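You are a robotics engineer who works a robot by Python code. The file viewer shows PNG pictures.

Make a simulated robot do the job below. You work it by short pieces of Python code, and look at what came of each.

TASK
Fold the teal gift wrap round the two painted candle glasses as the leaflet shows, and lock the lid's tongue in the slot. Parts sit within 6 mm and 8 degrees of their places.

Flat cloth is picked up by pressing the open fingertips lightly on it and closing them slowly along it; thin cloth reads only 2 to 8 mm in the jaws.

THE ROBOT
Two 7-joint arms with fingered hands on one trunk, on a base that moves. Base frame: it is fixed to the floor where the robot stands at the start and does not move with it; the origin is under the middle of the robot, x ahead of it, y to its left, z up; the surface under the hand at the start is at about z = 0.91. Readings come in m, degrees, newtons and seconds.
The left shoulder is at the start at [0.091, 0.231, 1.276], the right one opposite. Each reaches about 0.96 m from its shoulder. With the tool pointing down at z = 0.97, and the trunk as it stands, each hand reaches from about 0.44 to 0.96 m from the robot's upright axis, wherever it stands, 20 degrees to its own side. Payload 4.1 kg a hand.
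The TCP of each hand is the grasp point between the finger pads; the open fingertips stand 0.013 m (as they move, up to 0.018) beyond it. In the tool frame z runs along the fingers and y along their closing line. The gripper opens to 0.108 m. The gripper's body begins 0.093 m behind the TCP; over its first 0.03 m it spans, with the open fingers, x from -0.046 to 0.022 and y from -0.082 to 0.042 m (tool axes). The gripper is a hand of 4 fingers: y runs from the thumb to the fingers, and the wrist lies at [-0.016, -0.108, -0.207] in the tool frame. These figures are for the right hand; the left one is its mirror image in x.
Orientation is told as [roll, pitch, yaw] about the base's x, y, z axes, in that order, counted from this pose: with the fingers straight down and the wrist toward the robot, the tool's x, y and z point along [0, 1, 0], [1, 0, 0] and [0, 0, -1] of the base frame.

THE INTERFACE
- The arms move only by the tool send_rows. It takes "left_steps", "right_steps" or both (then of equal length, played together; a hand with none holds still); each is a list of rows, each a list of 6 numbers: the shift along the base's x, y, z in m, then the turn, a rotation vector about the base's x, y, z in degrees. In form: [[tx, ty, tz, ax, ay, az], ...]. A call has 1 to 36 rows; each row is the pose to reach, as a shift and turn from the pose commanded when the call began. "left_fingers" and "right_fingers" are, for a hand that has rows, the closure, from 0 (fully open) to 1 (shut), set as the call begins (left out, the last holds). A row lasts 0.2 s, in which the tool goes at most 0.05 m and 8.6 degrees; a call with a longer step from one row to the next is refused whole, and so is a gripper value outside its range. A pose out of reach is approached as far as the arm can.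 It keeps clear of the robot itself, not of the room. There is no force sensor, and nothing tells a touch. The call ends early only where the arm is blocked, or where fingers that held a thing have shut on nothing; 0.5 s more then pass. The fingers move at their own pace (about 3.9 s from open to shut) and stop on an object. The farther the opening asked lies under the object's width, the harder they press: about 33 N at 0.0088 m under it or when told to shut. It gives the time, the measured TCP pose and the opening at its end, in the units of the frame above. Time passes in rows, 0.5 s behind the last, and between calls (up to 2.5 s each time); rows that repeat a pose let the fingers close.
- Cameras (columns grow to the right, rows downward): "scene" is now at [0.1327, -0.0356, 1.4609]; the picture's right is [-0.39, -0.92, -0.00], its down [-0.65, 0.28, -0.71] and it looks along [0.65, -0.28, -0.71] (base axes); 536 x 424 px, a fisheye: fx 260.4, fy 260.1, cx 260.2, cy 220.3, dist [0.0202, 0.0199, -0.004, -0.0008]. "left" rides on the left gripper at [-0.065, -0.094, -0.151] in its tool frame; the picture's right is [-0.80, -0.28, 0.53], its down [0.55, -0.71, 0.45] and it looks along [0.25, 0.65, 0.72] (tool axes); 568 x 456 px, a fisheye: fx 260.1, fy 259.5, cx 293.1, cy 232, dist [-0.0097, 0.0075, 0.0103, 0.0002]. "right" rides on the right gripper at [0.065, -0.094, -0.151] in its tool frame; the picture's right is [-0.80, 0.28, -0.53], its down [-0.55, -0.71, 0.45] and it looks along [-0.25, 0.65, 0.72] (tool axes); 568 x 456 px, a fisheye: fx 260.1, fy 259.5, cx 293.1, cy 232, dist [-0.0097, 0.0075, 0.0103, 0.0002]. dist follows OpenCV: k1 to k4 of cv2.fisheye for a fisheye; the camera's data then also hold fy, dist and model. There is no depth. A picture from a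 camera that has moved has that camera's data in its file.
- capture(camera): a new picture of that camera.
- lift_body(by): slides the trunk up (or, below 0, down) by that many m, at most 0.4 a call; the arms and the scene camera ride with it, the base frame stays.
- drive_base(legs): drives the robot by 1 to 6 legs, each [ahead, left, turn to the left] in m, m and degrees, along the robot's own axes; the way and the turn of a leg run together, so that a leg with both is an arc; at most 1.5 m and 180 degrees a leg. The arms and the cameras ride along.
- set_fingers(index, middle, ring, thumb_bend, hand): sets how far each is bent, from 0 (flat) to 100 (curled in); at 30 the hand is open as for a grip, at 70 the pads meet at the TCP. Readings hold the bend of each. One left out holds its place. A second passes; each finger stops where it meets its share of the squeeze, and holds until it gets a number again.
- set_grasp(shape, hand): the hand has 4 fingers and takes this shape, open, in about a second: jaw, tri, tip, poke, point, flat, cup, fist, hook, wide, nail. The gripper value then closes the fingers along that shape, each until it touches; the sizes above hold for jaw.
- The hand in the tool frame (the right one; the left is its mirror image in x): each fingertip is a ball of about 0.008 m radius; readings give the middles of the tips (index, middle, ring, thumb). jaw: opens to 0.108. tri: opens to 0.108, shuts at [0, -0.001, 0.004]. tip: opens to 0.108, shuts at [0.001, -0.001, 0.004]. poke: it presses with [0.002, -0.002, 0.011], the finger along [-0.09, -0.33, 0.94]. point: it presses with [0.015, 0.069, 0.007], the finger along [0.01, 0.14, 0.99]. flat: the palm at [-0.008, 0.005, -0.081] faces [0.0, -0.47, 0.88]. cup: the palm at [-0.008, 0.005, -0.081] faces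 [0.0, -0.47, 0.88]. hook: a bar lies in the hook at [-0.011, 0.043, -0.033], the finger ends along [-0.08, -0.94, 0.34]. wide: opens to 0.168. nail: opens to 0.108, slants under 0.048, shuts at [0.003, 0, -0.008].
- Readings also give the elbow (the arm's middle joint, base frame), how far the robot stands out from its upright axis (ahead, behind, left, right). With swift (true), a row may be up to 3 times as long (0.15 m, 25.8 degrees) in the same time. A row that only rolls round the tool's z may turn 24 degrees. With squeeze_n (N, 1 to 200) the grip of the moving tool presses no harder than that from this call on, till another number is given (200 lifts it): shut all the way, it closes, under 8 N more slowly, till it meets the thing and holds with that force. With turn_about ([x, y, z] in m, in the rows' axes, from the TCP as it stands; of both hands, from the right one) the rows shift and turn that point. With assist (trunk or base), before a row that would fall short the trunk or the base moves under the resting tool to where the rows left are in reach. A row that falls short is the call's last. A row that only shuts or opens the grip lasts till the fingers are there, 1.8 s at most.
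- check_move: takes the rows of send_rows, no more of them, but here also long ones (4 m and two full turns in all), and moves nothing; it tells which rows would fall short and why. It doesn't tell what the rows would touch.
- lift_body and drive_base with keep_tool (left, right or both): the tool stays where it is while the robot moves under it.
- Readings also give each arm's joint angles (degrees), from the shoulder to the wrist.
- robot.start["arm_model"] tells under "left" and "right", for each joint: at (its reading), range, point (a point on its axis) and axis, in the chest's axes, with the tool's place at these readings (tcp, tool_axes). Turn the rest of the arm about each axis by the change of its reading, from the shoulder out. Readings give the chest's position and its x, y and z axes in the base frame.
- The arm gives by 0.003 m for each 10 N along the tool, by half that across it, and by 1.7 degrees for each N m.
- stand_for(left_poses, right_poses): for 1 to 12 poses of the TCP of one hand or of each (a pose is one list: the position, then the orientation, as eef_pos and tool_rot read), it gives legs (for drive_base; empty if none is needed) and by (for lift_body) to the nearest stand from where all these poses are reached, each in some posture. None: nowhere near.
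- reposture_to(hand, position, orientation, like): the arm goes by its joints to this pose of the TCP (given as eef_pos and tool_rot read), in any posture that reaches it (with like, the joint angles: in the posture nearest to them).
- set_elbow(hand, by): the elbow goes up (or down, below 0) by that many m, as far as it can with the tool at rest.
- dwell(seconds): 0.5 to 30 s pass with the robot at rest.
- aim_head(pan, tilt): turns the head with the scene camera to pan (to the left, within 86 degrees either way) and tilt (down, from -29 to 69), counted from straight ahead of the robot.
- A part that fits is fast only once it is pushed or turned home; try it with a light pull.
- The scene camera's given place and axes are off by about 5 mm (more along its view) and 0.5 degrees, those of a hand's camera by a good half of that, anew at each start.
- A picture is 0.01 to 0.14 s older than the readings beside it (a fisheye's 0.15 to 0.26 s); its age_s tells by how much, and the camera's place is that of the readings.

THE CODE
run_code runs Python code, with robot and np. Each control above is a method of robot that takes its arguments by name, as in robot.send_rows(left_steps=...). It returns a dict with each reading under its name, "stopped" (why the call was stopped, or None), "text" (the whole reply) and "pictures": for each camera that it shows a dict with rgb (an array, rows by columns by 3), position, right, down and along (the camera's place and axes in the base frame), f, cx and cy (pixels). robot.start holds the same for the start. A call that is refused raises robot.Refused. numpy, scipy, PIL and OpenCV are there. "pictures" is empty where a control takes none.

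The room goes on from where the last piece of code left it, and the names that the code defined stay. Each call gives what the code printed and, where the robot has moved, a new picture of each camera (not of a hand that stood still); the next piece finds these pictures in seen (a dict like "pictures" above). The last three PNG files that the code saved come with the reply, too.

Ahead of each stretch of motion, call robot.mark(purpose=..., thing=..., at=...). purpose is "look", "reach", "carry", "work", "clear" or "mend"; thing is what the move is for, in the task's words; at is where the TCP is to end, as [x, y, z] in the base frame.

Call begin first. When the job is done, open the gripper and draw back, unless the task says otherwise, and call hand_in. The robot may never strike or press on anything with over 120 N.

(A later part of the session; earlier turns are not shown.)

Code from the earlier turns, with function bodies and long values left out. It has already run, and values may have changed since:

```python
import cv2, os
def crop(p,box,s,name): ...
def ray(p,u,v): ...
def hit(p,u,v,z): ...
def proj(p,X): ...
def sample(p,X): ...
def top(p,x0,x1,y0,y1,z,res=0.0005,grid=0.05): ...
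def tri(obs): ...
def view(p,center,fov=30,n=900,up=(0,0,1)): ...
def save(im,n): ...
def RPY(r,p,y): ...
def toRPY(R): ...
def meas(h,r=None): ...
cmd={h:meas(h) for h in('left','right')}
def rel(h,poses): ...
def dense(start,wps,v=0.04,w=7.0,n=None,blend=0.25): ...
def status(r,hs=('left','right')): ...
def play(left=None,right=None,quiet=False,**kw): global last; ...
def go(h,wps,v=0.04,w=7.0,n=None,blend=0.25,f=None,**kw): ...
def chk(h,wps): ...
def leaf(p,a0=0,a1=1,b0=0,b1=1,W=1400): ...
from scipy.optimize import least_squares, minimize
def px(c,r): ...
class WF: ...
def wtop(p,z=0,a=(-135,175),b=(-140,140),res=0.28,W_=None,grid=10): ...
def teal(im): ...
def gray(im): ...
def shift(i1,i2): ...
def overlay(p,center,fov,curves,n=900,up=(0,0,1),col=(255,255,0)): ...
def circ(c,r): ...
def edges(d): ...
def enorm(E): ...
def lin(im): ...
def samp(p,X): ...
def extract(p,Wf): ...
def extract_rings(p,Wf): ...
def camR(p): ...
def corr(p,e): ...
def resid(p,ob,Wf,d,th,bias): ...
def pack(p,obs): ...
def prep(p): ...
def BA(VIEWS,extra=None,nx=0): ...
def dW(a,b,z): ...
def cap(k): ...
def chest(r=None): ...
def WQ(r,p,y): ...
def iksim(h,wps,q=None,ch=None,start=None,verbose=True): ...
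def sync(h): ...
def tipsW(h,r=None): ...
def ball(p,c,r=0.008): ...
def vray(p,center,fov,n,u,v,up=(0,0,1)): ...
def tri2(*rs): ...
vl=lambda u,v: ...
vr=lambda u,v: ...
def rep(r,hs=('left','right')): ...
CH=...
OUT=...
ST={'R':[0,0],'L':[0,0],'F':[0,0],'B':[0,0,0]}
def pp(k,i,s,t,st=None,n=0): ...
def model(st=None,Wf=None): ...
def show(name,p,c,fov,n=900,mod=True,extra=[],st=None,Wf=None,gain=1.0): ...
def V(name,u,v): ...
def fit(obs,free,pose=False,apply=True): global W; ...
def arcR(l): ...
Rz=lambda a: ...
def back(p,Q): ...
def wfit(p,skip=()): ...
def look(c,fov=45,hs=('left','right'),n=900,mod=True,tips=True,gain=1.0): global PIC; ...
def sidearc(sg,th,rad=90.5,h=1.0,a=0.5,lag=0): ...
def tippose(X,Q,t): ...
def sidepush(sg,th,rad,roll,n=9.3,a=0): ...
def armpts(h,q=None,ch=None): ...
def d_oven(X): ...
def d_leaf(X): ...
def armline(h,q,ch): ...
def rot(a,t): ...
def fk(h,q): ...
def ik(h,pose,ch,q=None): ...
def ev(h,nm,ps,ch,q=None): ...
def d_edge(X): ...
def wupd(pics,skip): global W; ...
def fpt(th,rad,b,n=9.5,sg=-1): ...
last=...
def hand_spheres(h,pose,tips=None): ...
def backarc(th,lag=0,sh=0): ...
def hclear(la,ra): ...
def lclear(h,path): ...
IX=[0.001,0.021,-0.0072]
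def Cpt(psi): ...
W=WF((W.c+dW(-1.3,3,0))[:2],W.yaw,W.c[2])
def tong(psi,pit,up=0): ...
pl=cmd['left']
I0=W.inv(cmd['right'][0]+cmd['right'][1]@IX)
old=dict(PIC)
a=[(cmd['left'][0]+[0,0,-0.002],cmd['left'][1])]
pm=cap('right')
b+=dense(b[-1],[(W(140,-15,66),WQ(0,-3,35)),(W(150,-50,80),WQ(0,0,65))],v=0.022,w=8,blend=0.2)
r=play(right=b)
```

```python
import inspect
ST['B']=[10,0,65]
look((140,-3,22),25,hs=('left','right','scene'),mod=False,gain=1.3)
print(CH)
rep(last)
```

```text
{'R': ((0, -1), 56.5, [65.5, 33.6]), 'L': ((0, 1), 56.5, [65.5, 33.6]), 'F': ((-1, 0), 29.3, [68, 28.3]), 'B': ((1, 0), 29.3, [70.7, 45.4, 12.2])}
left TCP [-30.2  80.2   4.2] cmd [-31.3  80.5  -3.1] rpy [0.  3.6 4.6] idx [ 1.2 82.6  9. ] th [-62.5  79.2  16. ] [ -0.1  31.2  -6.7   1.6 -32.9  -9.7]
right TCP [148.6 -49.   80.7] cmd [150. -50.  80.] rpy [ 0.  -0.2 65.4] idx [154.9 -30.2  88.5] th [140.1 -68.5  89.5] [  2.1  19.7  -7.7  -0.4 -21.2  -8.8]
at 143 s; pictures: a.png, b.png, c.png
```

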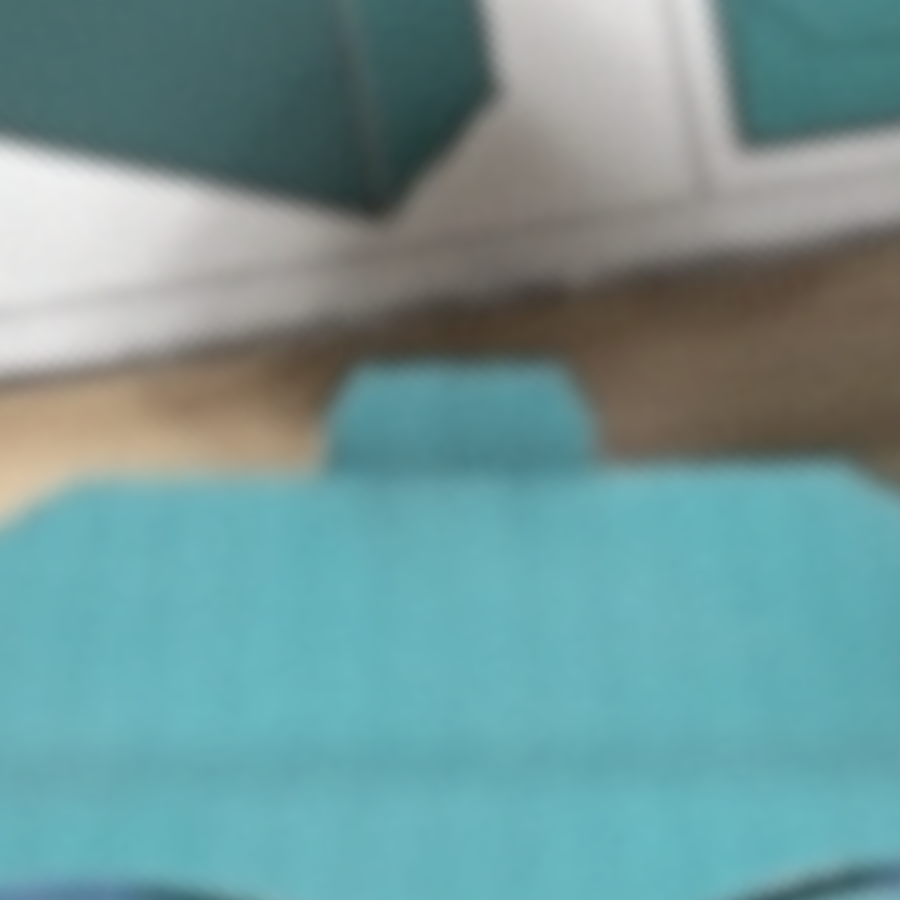

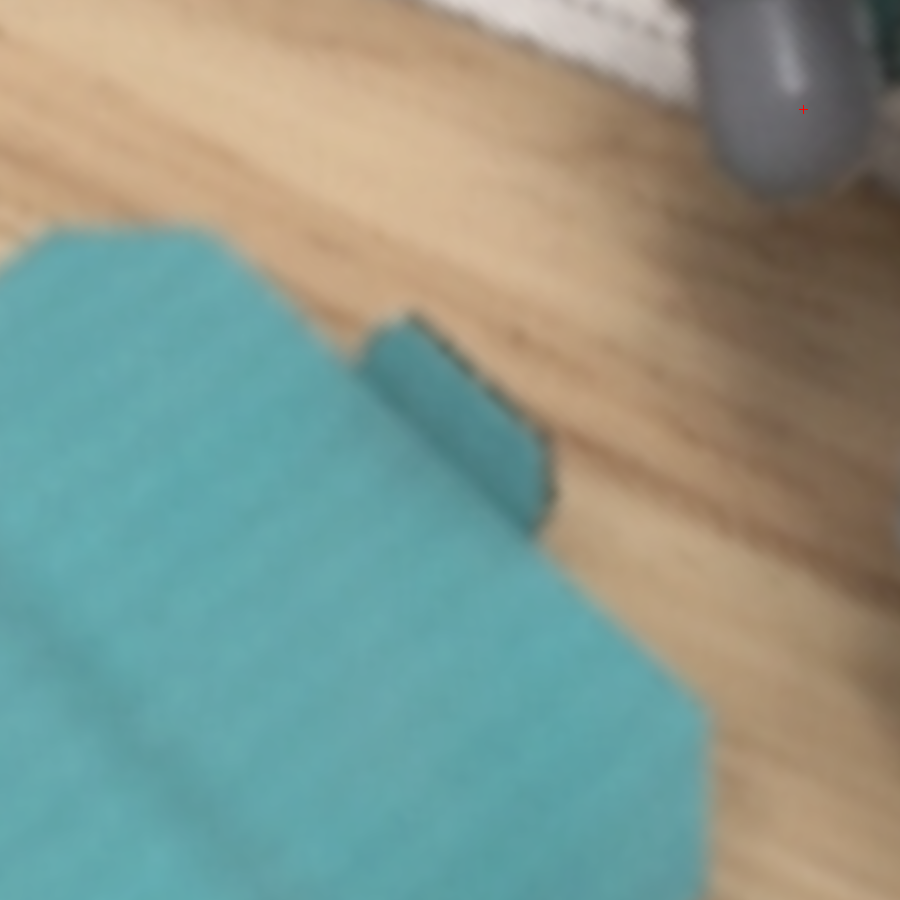

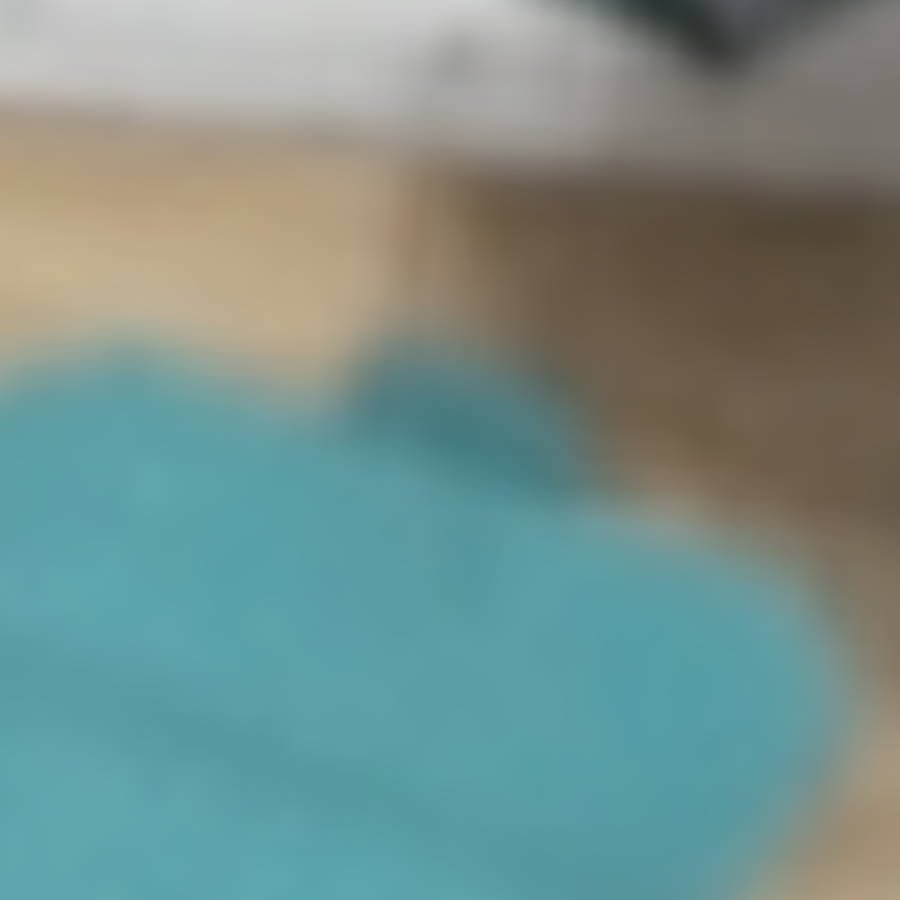

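```python
P={'tipL':((358,362),(410,315)),'tipR':((562,364),(548,440)),'rootL':((325,473),(355,368)),'rootR':((600,465),(533,540)),'lidL':((85,477),(207,228)),'lidR':((843,460),(710,712))}
for k,(a,b) in P.items():
    X,e=tri2(V('a',*a),V('b',*b));print(k,W.inv(X).round(1),e)
for k in PIC: print(k,W.inv(PIC[k]['position']).round())
show('a',PIC['left'],(40,0,20),80,mod=True,gain=1.2);show('b',PIC['right'],(40,0,20),80,mod=True,gain=1.2);show('c',PIC['scene'],(40,0,20),50,mod=False)
```

```text
tipL [143.6   7.3  31.5] [np.float64(0.7), np.float64(0.7)]
tipR [143.9 -14.5  30.9] [np.float64(1.1), np.float64(1.1)]
rootL [139.1  11.5  20.8] [np.float64(1.2), np.float64(1.2)]
rootR [138.7 -18.3  21.3] [np.float64(1.2), np.float64(1.2)]
lidL [138.6  37.5  21.3] [np.float64(1.5), np.float64(1.5)]
lidR [138.6 -45.   21.2] [np.float64(1.0), np.float64(1.0)]
left [-110.    6.  158.]
right [  47. -109.  233.]
scene [-372. -279.  542.]
at 143 s; pictures: a.png, b.png, c.png
```

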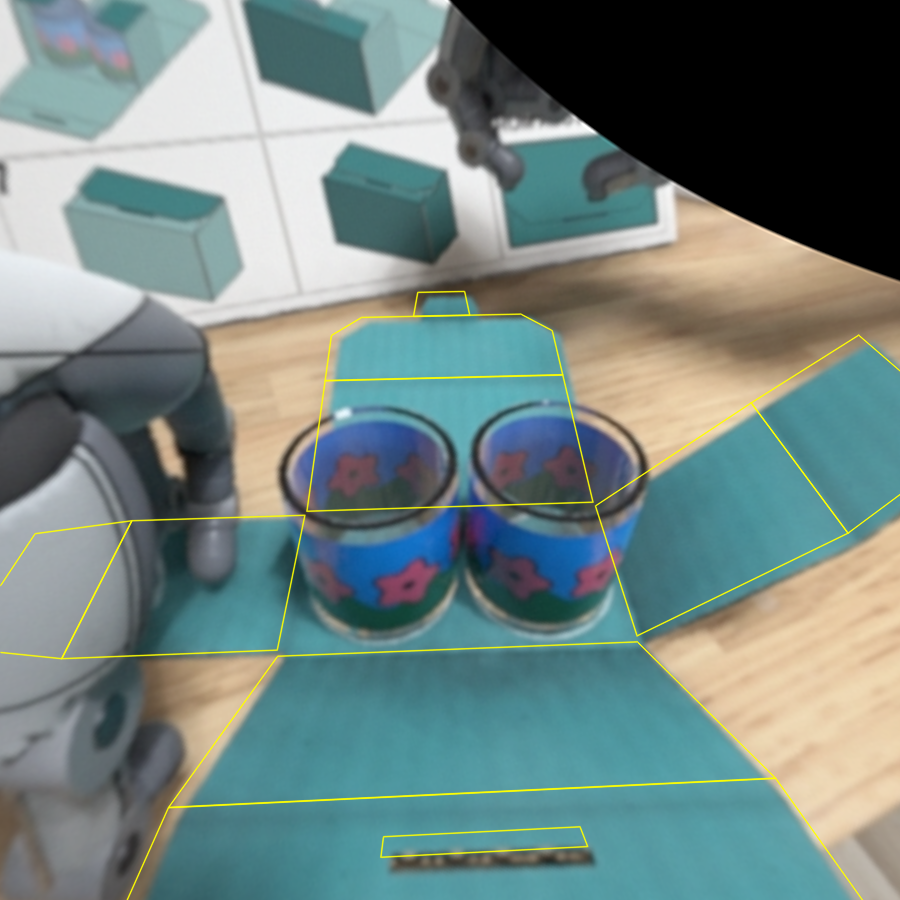

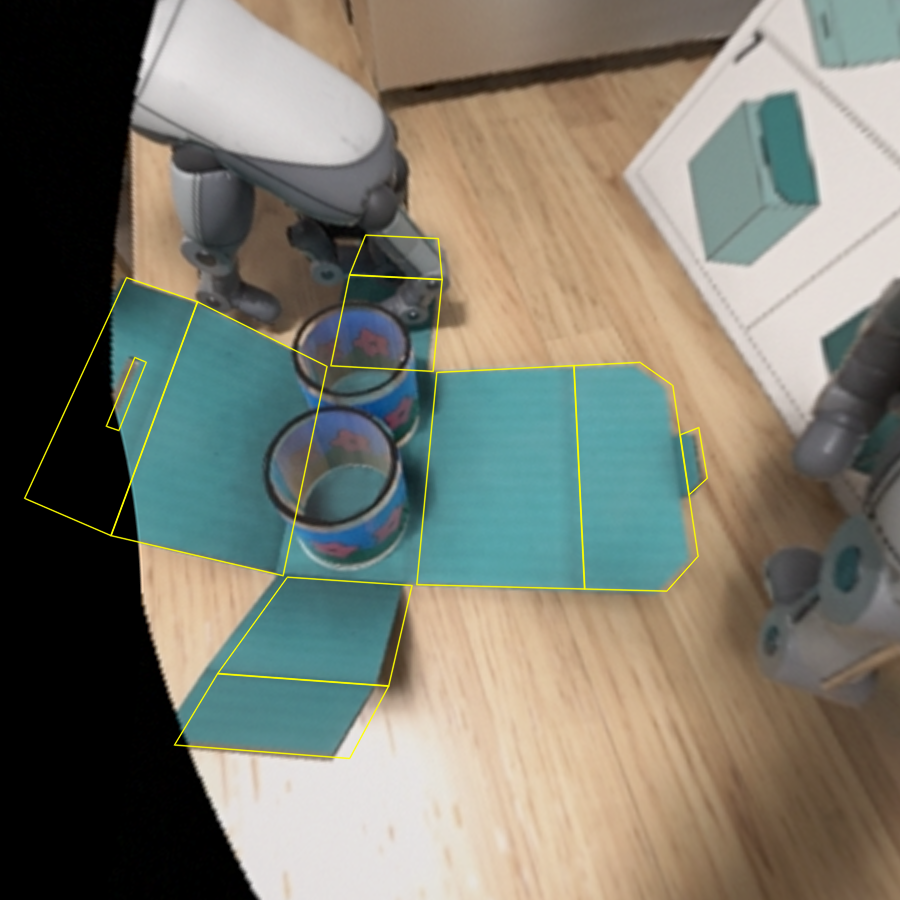

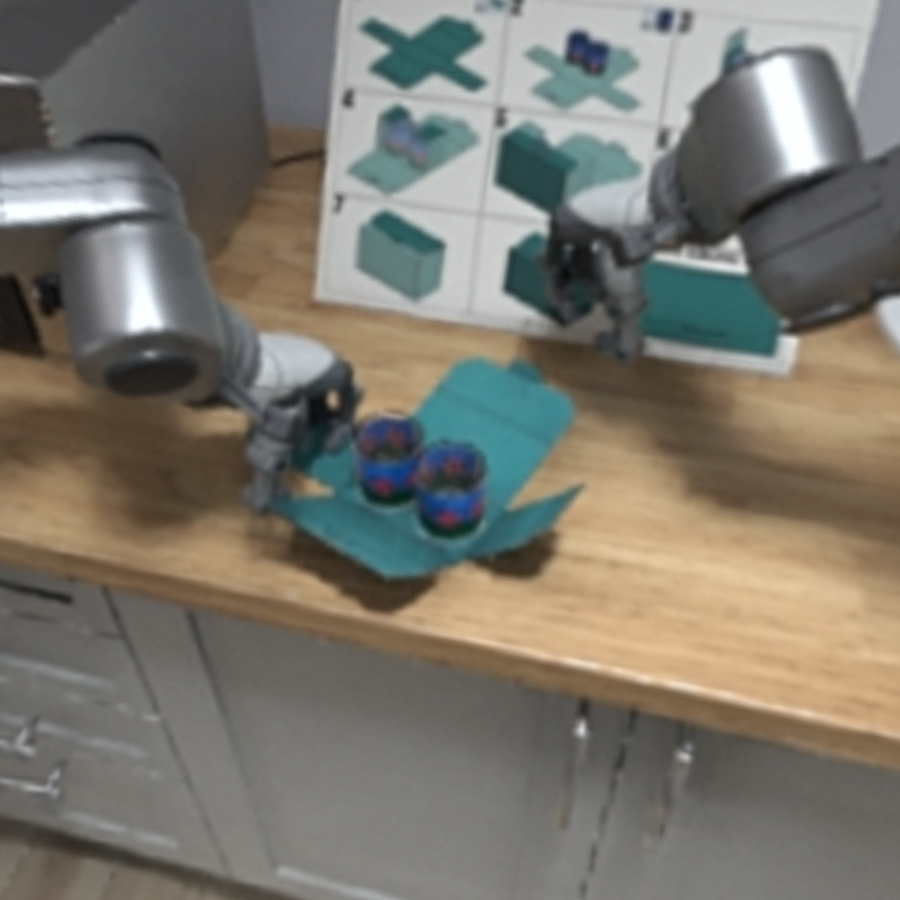

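```python
print(OUT)
def epts(step=4):
    L=[]
    for k in CH:
        for i,o in enumerate(OUT[k]):
            segs=[(o[j],o[j+1]) for j in range(len(o)-1)];segs+=[((a[0],-a[1]),(b[0],-b[1])) for a,b in segs]
            s,t=o[-1]
            if i==len(OUT[k])-1: segs.append(((s,t),(s,-t)))
            elif k=='B' and i==1: segs+=[((s,t),(s,17)),((s,-t),(s,-17))]
            for a,b in segs:
                a=np.array(a,float);b=np.array(b,float);l=np.linalg.norm(b-a);nn=np.array([(b-a)[1],-(b-a)[0]])/l
                if nn@((a+b)/2-np.array([s/2,0]))<0: nn=-nn
                for u in np.arange(2.5,l-2.4,step): L.append((k,i,a+(b-a)*u/l,(b-a)/l,nn))
    return L
EP=epts()
def tealv(c):
    c=c.astype(float);return (np.minimum(c[...,1],c[...,2]*1.05)-c[...,0])
def occl(p,X):
    o=p['position'];T=X+np.linspace(0.0,1,150)[:,None]*(o-X)*min(1,0.3/np.linalg.norm(o-X));w=W.inv(T)
    if ((np.hypot(w[:,0],np.abs(w[:,1])-27)<28)&(w[:,2]<57))[3:].any(): return True
    for h in('left','right'):
        c,r=HS[h]
        if (np.linalg.norm(T[:,None]-c[:-1],axis=2)<r[:-1]+0.003).any(): return True
    return False
def edet(p,st,Wf,R=5,skip=()):
    out=[];ss=np.arange(-R-2.5,R+2.51,0.25)
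    for k,i,m,tg,nn in EP:
        if (k,i) in skip or k in skip: continue
        X=Wf(pp(k,i,*m,st,0.4));u=proj(p,X)
        if not(8<u[0]<p['rgb'].shape[1]-8 and 8<u[1]<p['rgb'].shape[0]-8) or occl(p,X): continue
        t=proj(p,Wf(pp(k,i,*(m+tg),st,0.4)))-u;n=np.array([t[1],-t[0]])/np.linalg.norm(t);sg=n@(proj(p,Wf(pp(k,i,*(m+nn),st,0.4)))-u)
        if abs(sg)<0.08: continue
        n*=np.sign(sg);uv=(u+ss[:,None]*n).astype('f4');c=cv2.remap(p['rgb'].astype('f4'),uv[None,:,0],uv[None,:,1],cv2.INTER_LINEAR)[0];v=tealv(c)
        g=v[:-12]-v[12:];j=np.argmax(g[4:-4])+10
        a,b=v[j-10:j-6].mean(),v[j+7:j+11].mean()
        if a<18 or b>6 or a-b<25: continue
        x=ss[j-8]-0.125+0.25*np.clip((v[j-8:j+9]-b)/(a-b),-0.1,1.1).sum()
        out.append((k,i,m,u+x*n,n))
    return out
def afit(pics,free,pose=True,apply=False,skip=(),R=(7,4,3),pw=0.05):
    global W,HS
    HS={h:hand_spheres(h,meas(h)) for h in('left','right')}
    def un(x):
        st={k:list(v) for k,v in ST.items()}
        for (k,i),a in zip(free,x): st[k][i]=round(float(a),9)
        return st,(WF((W.c+dW(x[-3],x[-2],0))[:2],W.yaw+x[-1],W.c[2]) if pose else W)
    x0=np.array([ST[k][i] for k,i in free]+([0,0,0] if pose else []),float);x=x0+0.01
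    for r_ in R:
        ob=[edet(p,*un(x),r_,skip) for p in pics]
        def f_(x):
            st,Wf=un(x)
            return np.concatenate([((proj(p,Wf(np.array([pp(k,i,*m,st,0.4) for k,i,m,_,_ in o])))-np.array([e[3] for e in o]))*np.array([e[4] for e in o])).sum(1) for p,o in zip(pics,ob) if o]+[(x-x0)*pw])
        s=least_squares(f_,x,loss='soft_l1',f_scale=0.5,diff_step=None,jac=lambda x:np.array([(f_(x+0.02*e)-f_(x-0.02*e))/0.04 for e in np.eye(len(x))]).T);x=s.x
    from collections import Counter
    print({k+str(i):round(a,1) for (k,i),a in zip(free,x.tolist())},x[len(free):].round(1),'mad',np.median(np.abs(s.fun)).round(2),dict(Counter(e[0]+str(e[1]) for o in ob for e in o)))
    st,Wf=un(x)
    if apply: ST.update(st);W=Wf
    return st,Wf
ST['B']=[10,0,54]
fr=[('R',0),('R',1),('F',0),('B',0),('B',2)]
for k in PIC: print(k,end=' ');afit([PIC[k]],fr)
afit(list(PIC.values()),fr+[('B',1),('F',1)]);
```

```text
{'R': [[(0, 27.3), (65.5, 27.3)], [(0, 27.3), (33.6, 22.5)]], 'F': [[(0, 56), (68, 56)], [(0, 56), (28.3, 50.5)]], 'B': [[(0, 56), (70.7, 56)], [(0, 56), (31.8, 56), (45.4, 41.6)], [(0, 14.7), (12.2, 12)]], 'L': [[(0, 27.3), (65.5, 27.3)], [(0, 27.3), (33.6, 22.5)]]}
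left {'R0': 48.8, 'R1': 7.8, 'F0': 40.8, 'B0': 9.4, 'B2': 33.5} [-1.4 -2.3 -0.6] mad 0.34 {'R0': 26, 'R1': 27, 'L0': 14, 'F0': 32, 'F1': 37, 'B0': 4, 'B1': 32, 'B2': 9}
right {'R0': 50.3, 'R1': 4.7, 'F0': 40.6, 'B0': 9.8, 'B2': 63.9} [-3.   0.4 -0.6] mad 0.24 {'R0': 32, 'R1': 25, 'L0': 7, 'F0': 23, 'F1': 11, 'B0': 34, 'B1': 32, 'B2': 9}
scene {'R0': 49.5, 'R1': 5.7, 'F0': 40.4, 'B0': 9.4, 'B2': 67.5} [-0.8 -0.8 -0.7] mad 0.14 {'R0': 29, 'R1': 17, 'L0': 10, 'F0': 30, 'F1': 29, 'B0': 22, 'B1': 32, 'B2': 9}
{'R0': 50.4, 'R1': 6.7, 'F0': 42.5, 'B0': 12.6, 'B2': 68.1, 'B1': -6.9, 'F1': -0.6} [-2.9 -0.9 -0.7] mad 0.45 {'R0': 86, 'R1': 68, 'L0': 30, 'F0': 85, 'F1': 69, 'B0': 61, 'B1': 96, 'B2': 27}
at 143 s; pictures: none, as the robot has not moved
```

```python
afit([PIC['right']],fr,apply=True)
IXn=np.array(last['right_fingertips'][0]);THn=np.array(last['right_fingertips'][3]);print(IXn,THn)
def ipose(a,z,pitch,b=0,yaw=19): return tippose((a,b,z),WQ(0,pitch,yaw),IXn)
wp=[ipose(164,52,-12),ipose(161,18,-12)]
st=[ipose(148,18,-12),ipose(145,15.5,-8.5),ipose(143,12,-3.5)]
for p,Q in wp+st: print(W.inv(p+Q@IXn).round(1),W.inv(p+Q@THn).round(1))
path=dense(cmd['right'],wp,v=0.02,w=6)
print(len(path),lclear('right',path),hclear([meas('left')],path+st))
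r_=robot.check_move(right_steps=rel('right',path+st));print(r_['text'])
```

```text
{'R0': 50.3, 'R1': 4.7, 'F0': 40.6, 'B0': 9.8, 'B2': 63.9} [-3.   0.4 -0.6] mad 0.24 {'R0': 32, 'R1': 25, 'L0': 7, 'F0': 23, 'F1': 11, 'B0': 34, 'B1': 32, 'B2': 9}
[ 0.0021  0.0197 -0.0077] [-0.0004 -0.0212 -0.0088]
[164.   0.  52.] [126.8 -15.5  44.6]
[161.  -0.  18.] [123.8 -15.5  10.6]
[148.   0.  18.] [110.8 -15.5  10.6]
[145.    0.   15.5] [107.4 -15.6  10.5]
[143.   0.  12.] [105.2 -15.7  10.6]
12 [80. 79. 78. 77. 74. 71. 68. 65. 62. 57. 52. 50.] [150. 145. 129. 113.  98.  85.  75.  67.  53.  44.  41.  41.  33.  33.  38.]
every row is in reach
right fingertips at the last pose, as now bent (base frame): [[0.771, 0.089, 0.922], [0.743, 0.085, 0.964], [0.735, 0.068, 0.973], [0.731, 0.097, 0.921]]
at 143 s; pictures: scene
```

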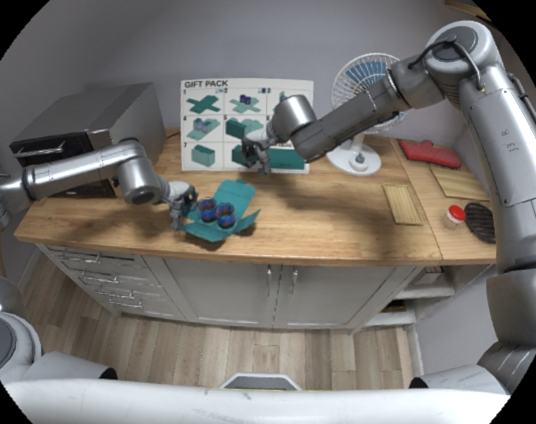

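```python
robot.mark(purpose='reach',thing="lid's tongue",at=list(map(float,wp[-1][0])))
r=play(right=path)
rep(r)
ST['B']=[0.3,0,62]
look((140,0,8),28,hs=('left','right'),gain=1.3)
for k in PIC: print(k,end=' ');afit([PIC[k]],[('R',0),('R',1),('F',0),('B',0)])
```

```text
t 145.8 stopped None
right [0.7675, 0.0806, 0.9179] [-0.1, -12.1, -13.6] w 0.0249 err mm [-1.8 -0.5  0.3] bend [70.0, 93.0, 95.0, 29.0] q [94.7, 19.6, -115.2, 92.8, 37.0, -64.1, 124.7] elb [0.4841, -0.1587, 1.2797]
left TCP [-28.8  79.8   3. ] cmd [-29.1  79.8  -3.1] rpy [0.  3.6 5.2] idx [ 3.5 82.6  9. ] th [-61.   78.5  14.8] [ -0.1  32.   -8.    1.6 -32.9  -9.7]
right TCP [143.7  -9.2   6.6] cmd [145.   -7.7   6.4] rpy [ -0.1 -12.1  19. ] idx [159.7  -1.4  18.3] th [122.5 -16.9  10.8] [  2.1  19.7  -7.7  -0.4 -21.2  -8.8]
left {'R0': 48.0, 'R1': 9.6, 'F0': 40.8, 'B0': 1.6} [ 1.8 -2.5 -0. ] mad 0.25 {'R0': 24, 'R1': 26, 'L0': 13, 'F0': 32, 'F1': 37, 'B1': 27}
right {'R0': 50.3, 'R1': 4.7, 'F0': 40.6, 'B0': 0.8} [ 2.2 -0.3 -0.3] mad 0.08 {'L0': 2, 'B0': 25, 'B1': 22}
at 146 s; pictures: scene, right, a.png, b.png
```

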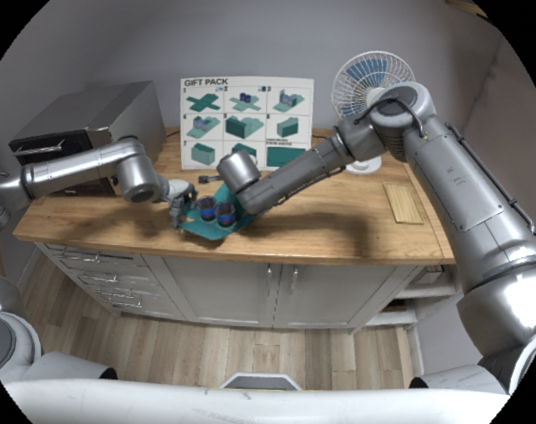

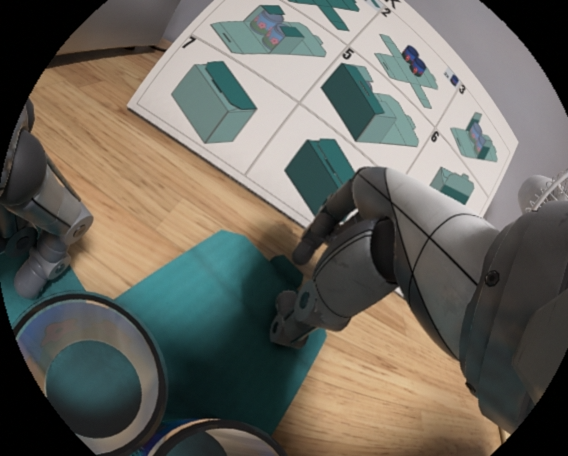

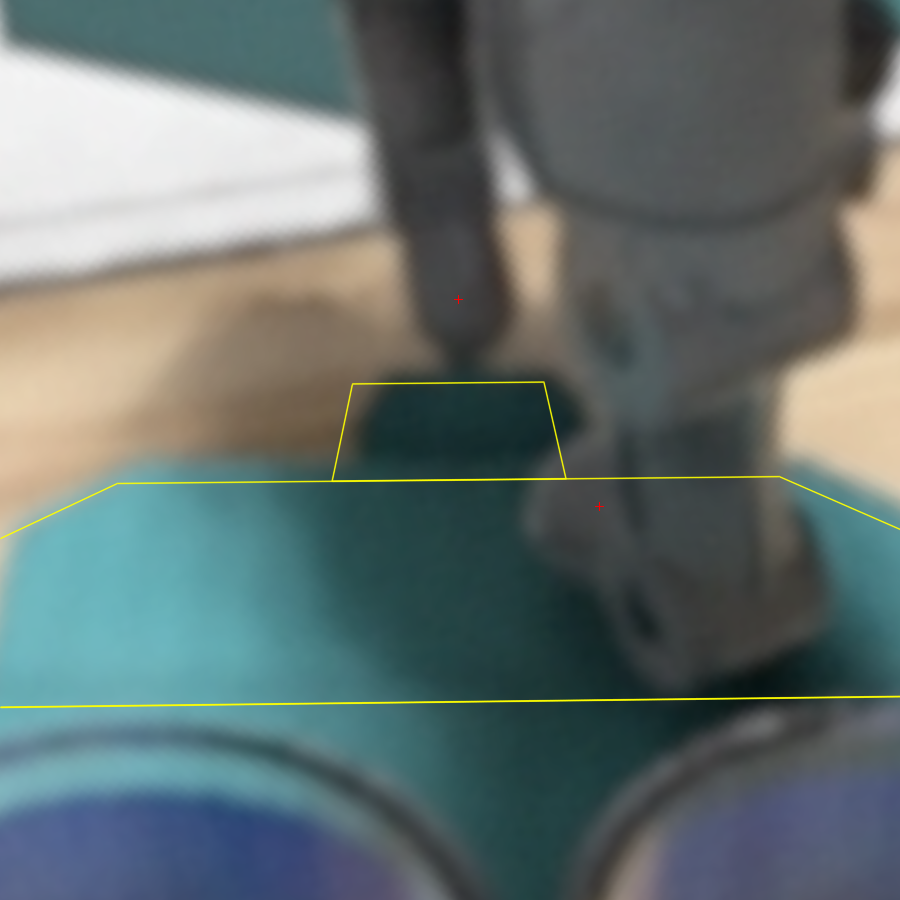

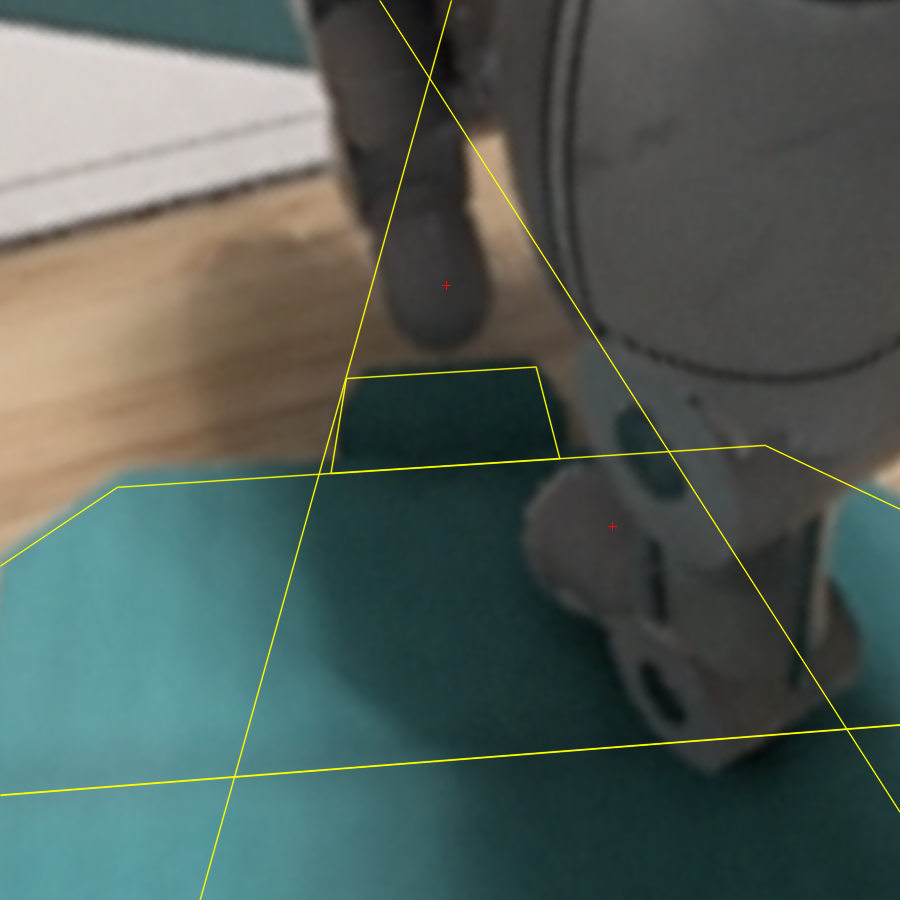

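```python
st=[ipose(158,13.5,-5.5),ipose(148,12.2,-3.8),ipose(144.5,9.0,-0.5)]
robot.mark(purpose='work',thing="lid's tongue",at=list(map(float,st[-1][0])))
path=dense(cmd['right'],st,v=0.003,w=2.5)
r=play(right=path)
rep(r)
ST['B']=[0.3,0,170]
look((140,0,8),28,hs=('left','right'),gain=1.7,mod=False)
for k in PIC: print(k,end=' ');afit([PIC[k]],[('R',0),('R',1),('F',0),('B',0)])
```

```text
t 148.2 stopped None
right [0.7535, 0.0913, 0.9141] [-0.3, -0.9, -13.3] w 0.0238 err mm [-0.   0.8  1.7] bend [70.0, 93.0, 95.0, 29.0] q [95.6, 19.8, -111.7, 91.1, 51.3, -59.3, 114.5] elb [0.4853, -0.1551, 1.2872]
left TCP [-28.9  79.8   3. ] cmd [-29.1  79.8  -3.1] rpy [0.  3.6 5.2] idx [ 3.4 82.6  9. ] th [-61.2  78.5  14.8] [ -0.1  32.   -8.    1.6 -32.9  -9.7]
right TCP [126.2  -7.7   2.8] cmd [126.6  -8.4   1.1] rpy [-0.3 -0.9 19.3] idx [142.6   1.1  10.9] th [106.1 -15.1  11.3] [  2.8  18.5  -7.8  -0.4 -21.2  -8.8]
left {'R0': 48.2, 'R1': 8.6, 'F0': 40.9, 'B0': -0.1} [ 1.6 -2.5 -0.1] mad 0.28 {'R0': 24, 'R1': 27, 'L0': 13, 'F0': 32, 'F1': 37, 'B1': 27}
right {'R0': 50.3, 'R1': 4.7, 'F0': 40.6, 'B0': 0.2} [ 2.  -1.  -0.4] mad 0.16 {'L0': 11, 'B0': 28, 'B1': 18}
at 148 s; pictures: scene, right, a.png, b.png
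```

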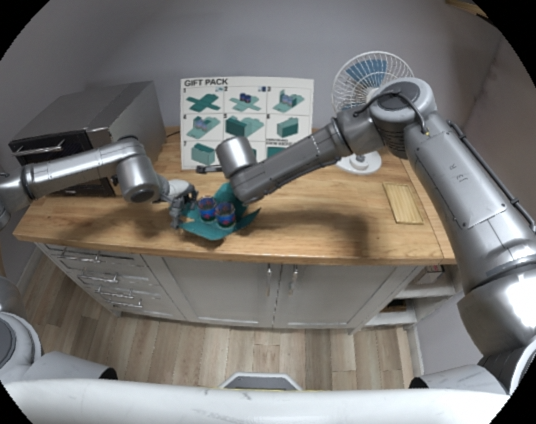

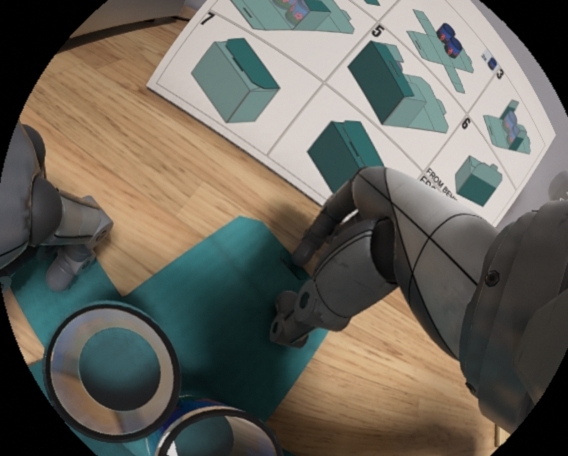

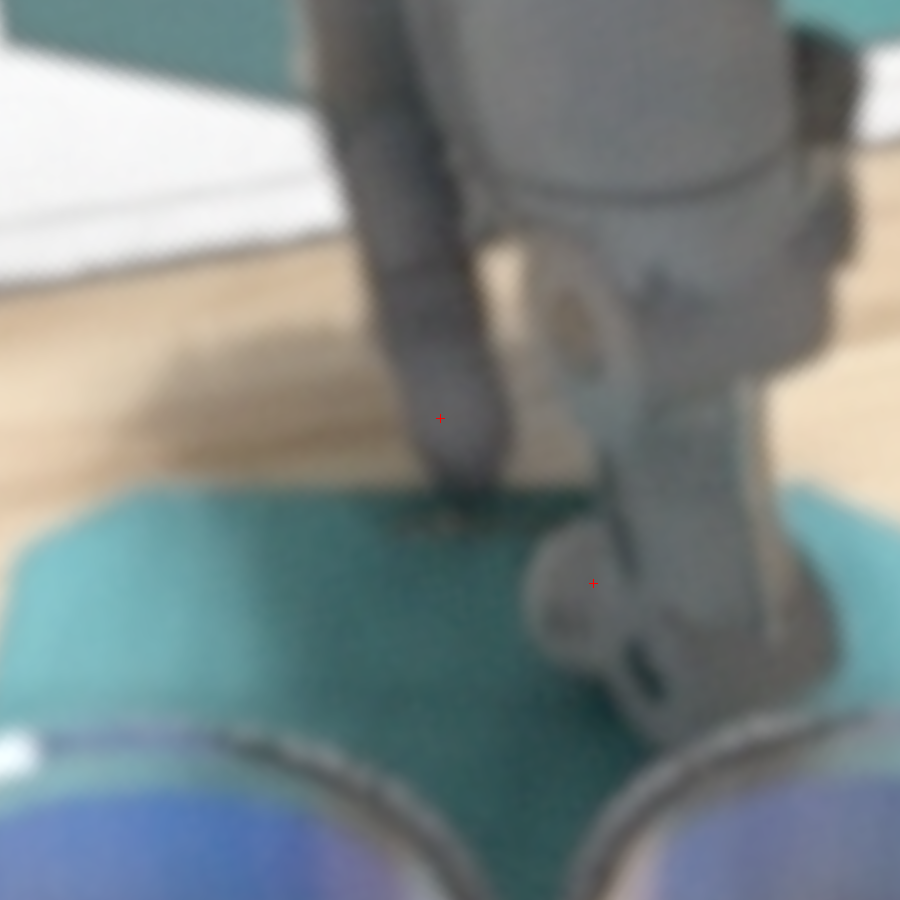

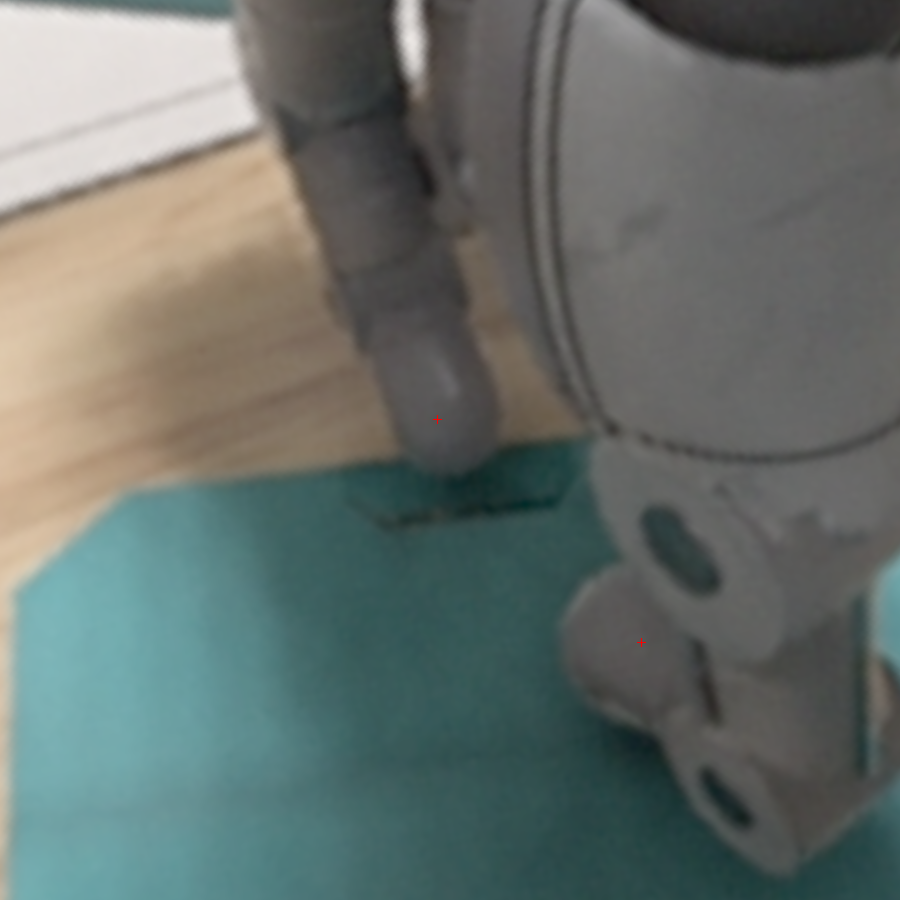

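```python
afit([PIC['right']],[('B',0)],apply=True)
st=[ipose(148,17,-3),ipose(159,26,2),ipose(163,30,10)]
robot.mark(purpose='clear',thing="lid's tongue",at=list(map(float,st[-1][0])))
path=dense(cmd['right'],st,v=0.007,w=3.5)
print(lclear('right',path),hclear([meas('left')],path))
r=play(right=path)
rep(r)
ST['B']=[9,0,90]
look((140,0,22),28,hs=('left','right'),gain=1.5,mod=False)
for k in PIC: print(k,end=' ');afit([PIC[k]],[('R',0),('R',1),('F',0),('B',0),('B',2)])
```

```text
{'B0': 0.2} [ 2.  -1.  -0.4] mad 0.18 {'L0': 11, 'B0': 28, 'B1': 18}
[58. 57. 55. 52. 50. 48. 47. 46.] [44. 46. 51. 60. 70. 80. 87. 90.]
t 150.1 stopped None
right [0.7686, 0.0788, 0.9371] [-0.1, 9.7, -13.7] w 0.0246 err mm [-0.   0.8 -0. ] bend [70.0, 93.0, 95.0, 29.0] q [97.7, 20.4, -107.9, 83.6, 71.2, -55.8, 96.8] elb [0.484, -0.1537, 1.3009]
left TCP [-31.3  80.6   3. ] cmd [-31.7  80.6  -3.1] rpy [0.  3.6 5.6] idx [ 1.  83.7  9. ] th [-63.5  79.1  14.8] [ -0.1  32.   -8.    1.6 -32.9  -9.7]
right TCP [143.7  -8.1  25.8] cmd [144.1  -8.7  25.8] rpy [-0.1  9.7 19.3] idx [162.4   1.2  29.7] th [125.5 -14.9  38.1] [  2.6  19.8  -7.3  -0.4 -21.2  -8.8]
left {'R0': 48.9, 'R1': 7.4, 'F0': 41.0, 'B0': 8.3, 'B2': 90.0} [-0.4 -1.4  0.3] mad 0.31 {'R0': 26, 'R1': 27, 'L0': 14, 'F0': 32, 'F1': 37, 'B0': 4, 'B1': 30}
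right {'R0': 42.5, 'R1': 4.7, 'F0': 40.6, 'B0': 9.2, 'B2': 90.0} [0.3 0.4 0.1] mad 0.23 {'R0': 5, 'L0': 10, 'L1': 13, 'B0': 34, 'B1': 20}
at 150 s; pictures: scene, right, a.png, b.png
```

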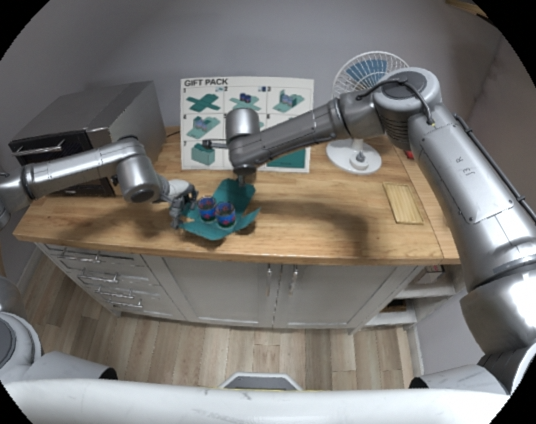

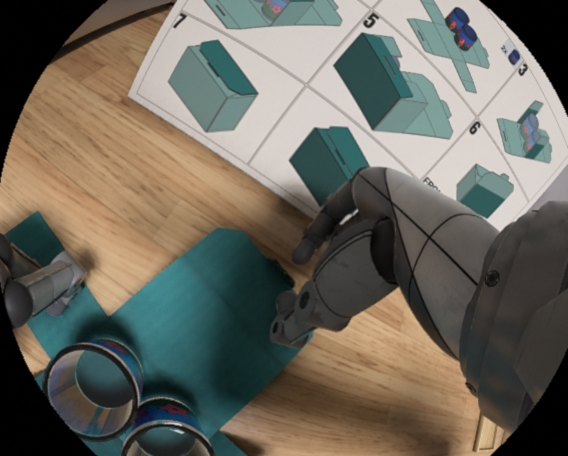

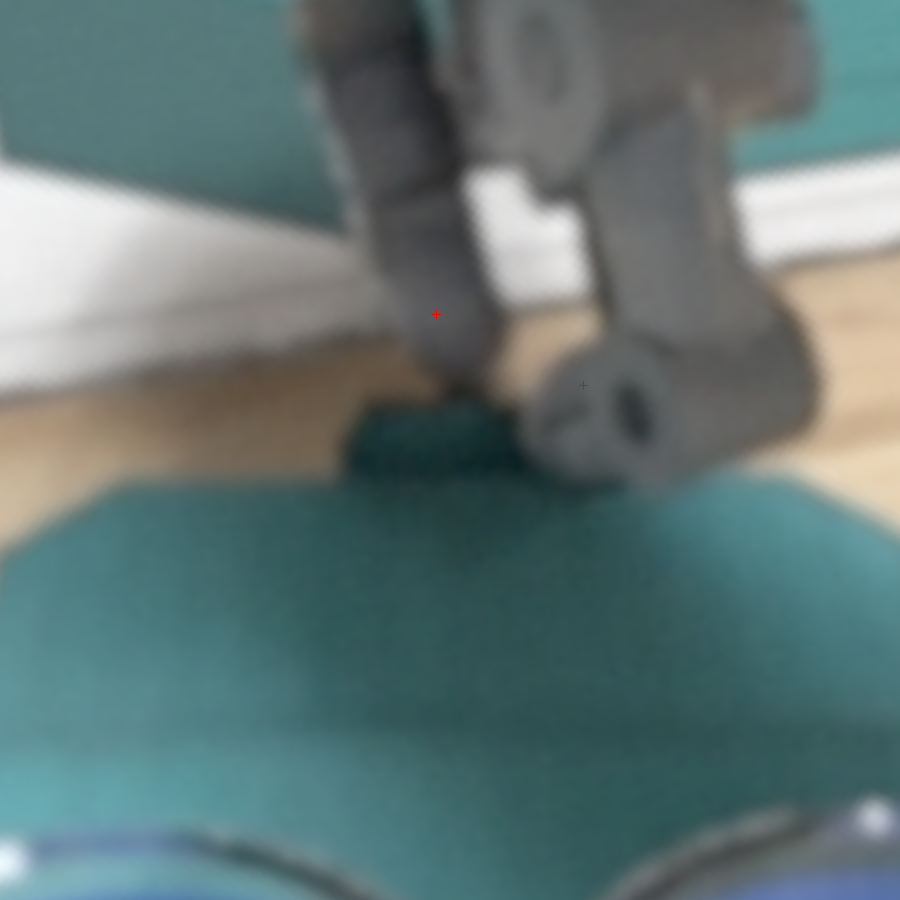

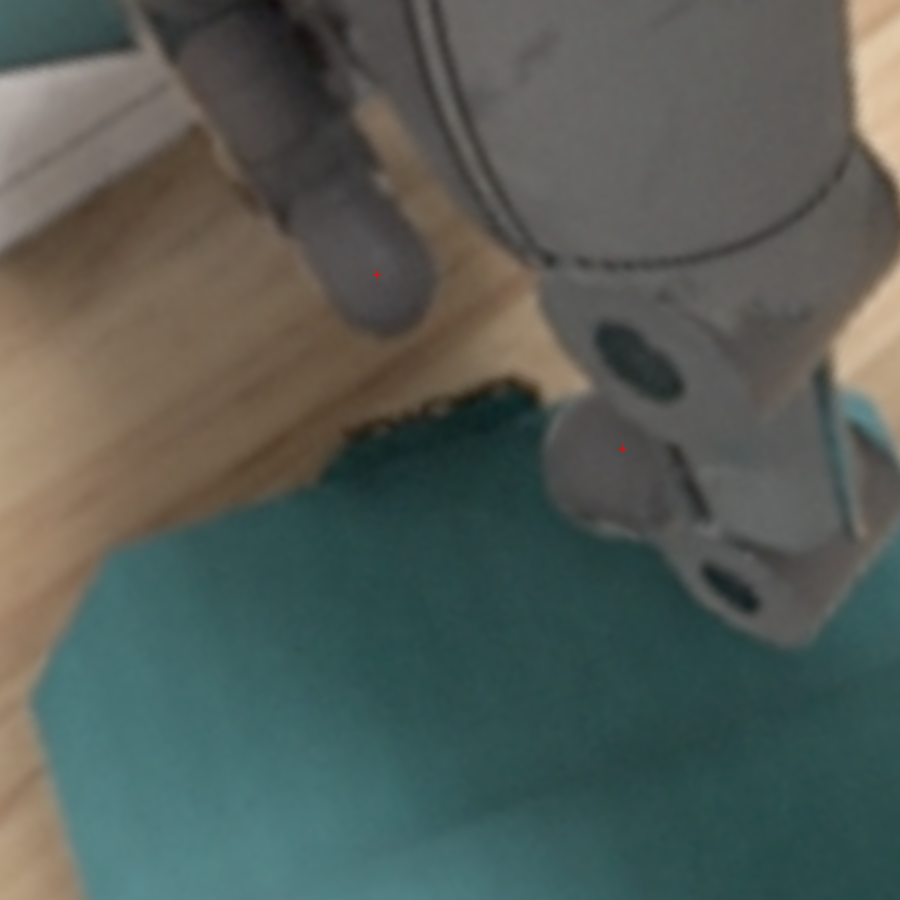

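```python
for k,(a,b) in {'tipL':((366,406),(348,440)),'rootL':((340,483),(326,480)),'lidL':((120,477),(108,550))}.items():
    X,e=tri2(V('a',*a),V('b',*b));print(k,W.inv(X).round(1),e)
fit([(('B',2,12.2,12),V('b',348,441)),(('B',2,12.2,-12),V('b',515,390)),(('B',2,0,14.7),V('b',326,480)),(('B',1,45.4,41.6),V('b',108,550))],[('B',0),('B',2)],apply=False)
def bpt(th,rad,n=9.5): return fpt(th,rad,0,n,1)
def bp(th,rad,pitch,yaw,roll=0,b=0):
    X=bpt(th,rad);return tippose((X[0],b,X[2]),WQ(roll,pitch,yaw),IXn)
wp=[ipose(160,10,22),ipose(143,8.7,23)]+[bp(14,112,22,19),bp(22,111,18,21),bp(35,110,12,26),bp(50,110,6,33),bp(65,110,2,40)]
for p,Q in wp:
    c,r_=hand_spheres('right',(p,Q));print(W.inv(c[[0,1,4,5,10,11]]).round().tolist())
path=dense(cmd['right'],wp,v=0.01,w=4)
print(len(path),lclear('right',path),hclear([meas('left')],path))
print(robot.check_move(right_steps=rel('right',path))['text'])
```

```text
tipL [143.6  10.9  26. ] [np.float64(0.8), np.float64(0.8)]
rootL [145.3  14.2  14.3] [np.float64(0.5), np.float64(0.5)]
lidL [145.   42.   15.8] [np.float64(0.9), np.float64(0.9)]
[ 7.4 90.1] res [0.3 2.5 0.6 1.6]
[[160.0, 0.0, 10.0], [179.0, 7.0, 15.0], [125.0, -15.0, 26.0], [110.0, -20.0, 44.0], [155.0, -13.0, 35.0], [162.0, -30.0, 43.0]]
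[[143.0, 0.0, 8.0], [162.0, 7.0, 14.0], [109.0, -14.0, 26.0], [93.0, -20.0, 43.0], [139.0, -13.0, 34.0], [145.0, -30.0, 42.0]]
[[140.0, 0.0, 17.0], [160.0, 7.0, 23.0], [106.0, -15.0, 34.0], [90.0, -20.0, 52.0], [136.0, -13.0, 43.0], [142.0, -30.0, 51.0]]
[[136.0, 0.0, 32.0], [154.0, 8.0, 39.0], [101.0, -16.0, 46.0], [84.0, -23.0, 63.0], [130.0, -14.0, 58.0], [137.0, -31.0, 65.0]]
[[125.0, 0.0, 55.0], [142.0, 9.0, 64.0], [90.0, -20.0, 65.0], [73.0, -28.0, 79.0], [118.0, -16.0, 79.0], [125.0, -32.0, 86.0]]
[[107.0, 0.0, 78.0], [122.0, 10.0, 89.0], [75.0, -24.0, 84.0], [57.0, -36.0, 96.0], [100.0, -18.0, 100.0], [109.0, -34.0, 107.0]]
[[84.0, 0.0, 95.0], [98.0, 12.0, 108.0], [55.0, -28.0, 98.0], [38.0, -42.0, 109.0], [79.0, -19.0, 117.0], [89.0, -34.0, 124.0]]
17 [ 44.  41.  37.  35.  39.  46.  54.  63.  72.  82.  92. 101. 112. 122. 132. 139. 143.] [91. 93. 95. 96. 94. 93. 95. 91. 87. 84. 83. 83. 75. 69. 64. 62. 62.]
every row is in reach
right fingertips at the last pose, as now bent (base frame): [[0.723, 0.118, 1.005], [0.702, 0.105, 1.05], [0.701, 0.087, 1.059], [0.682, 0.111, 1.009]]
at 150 s; pictures: scene
```

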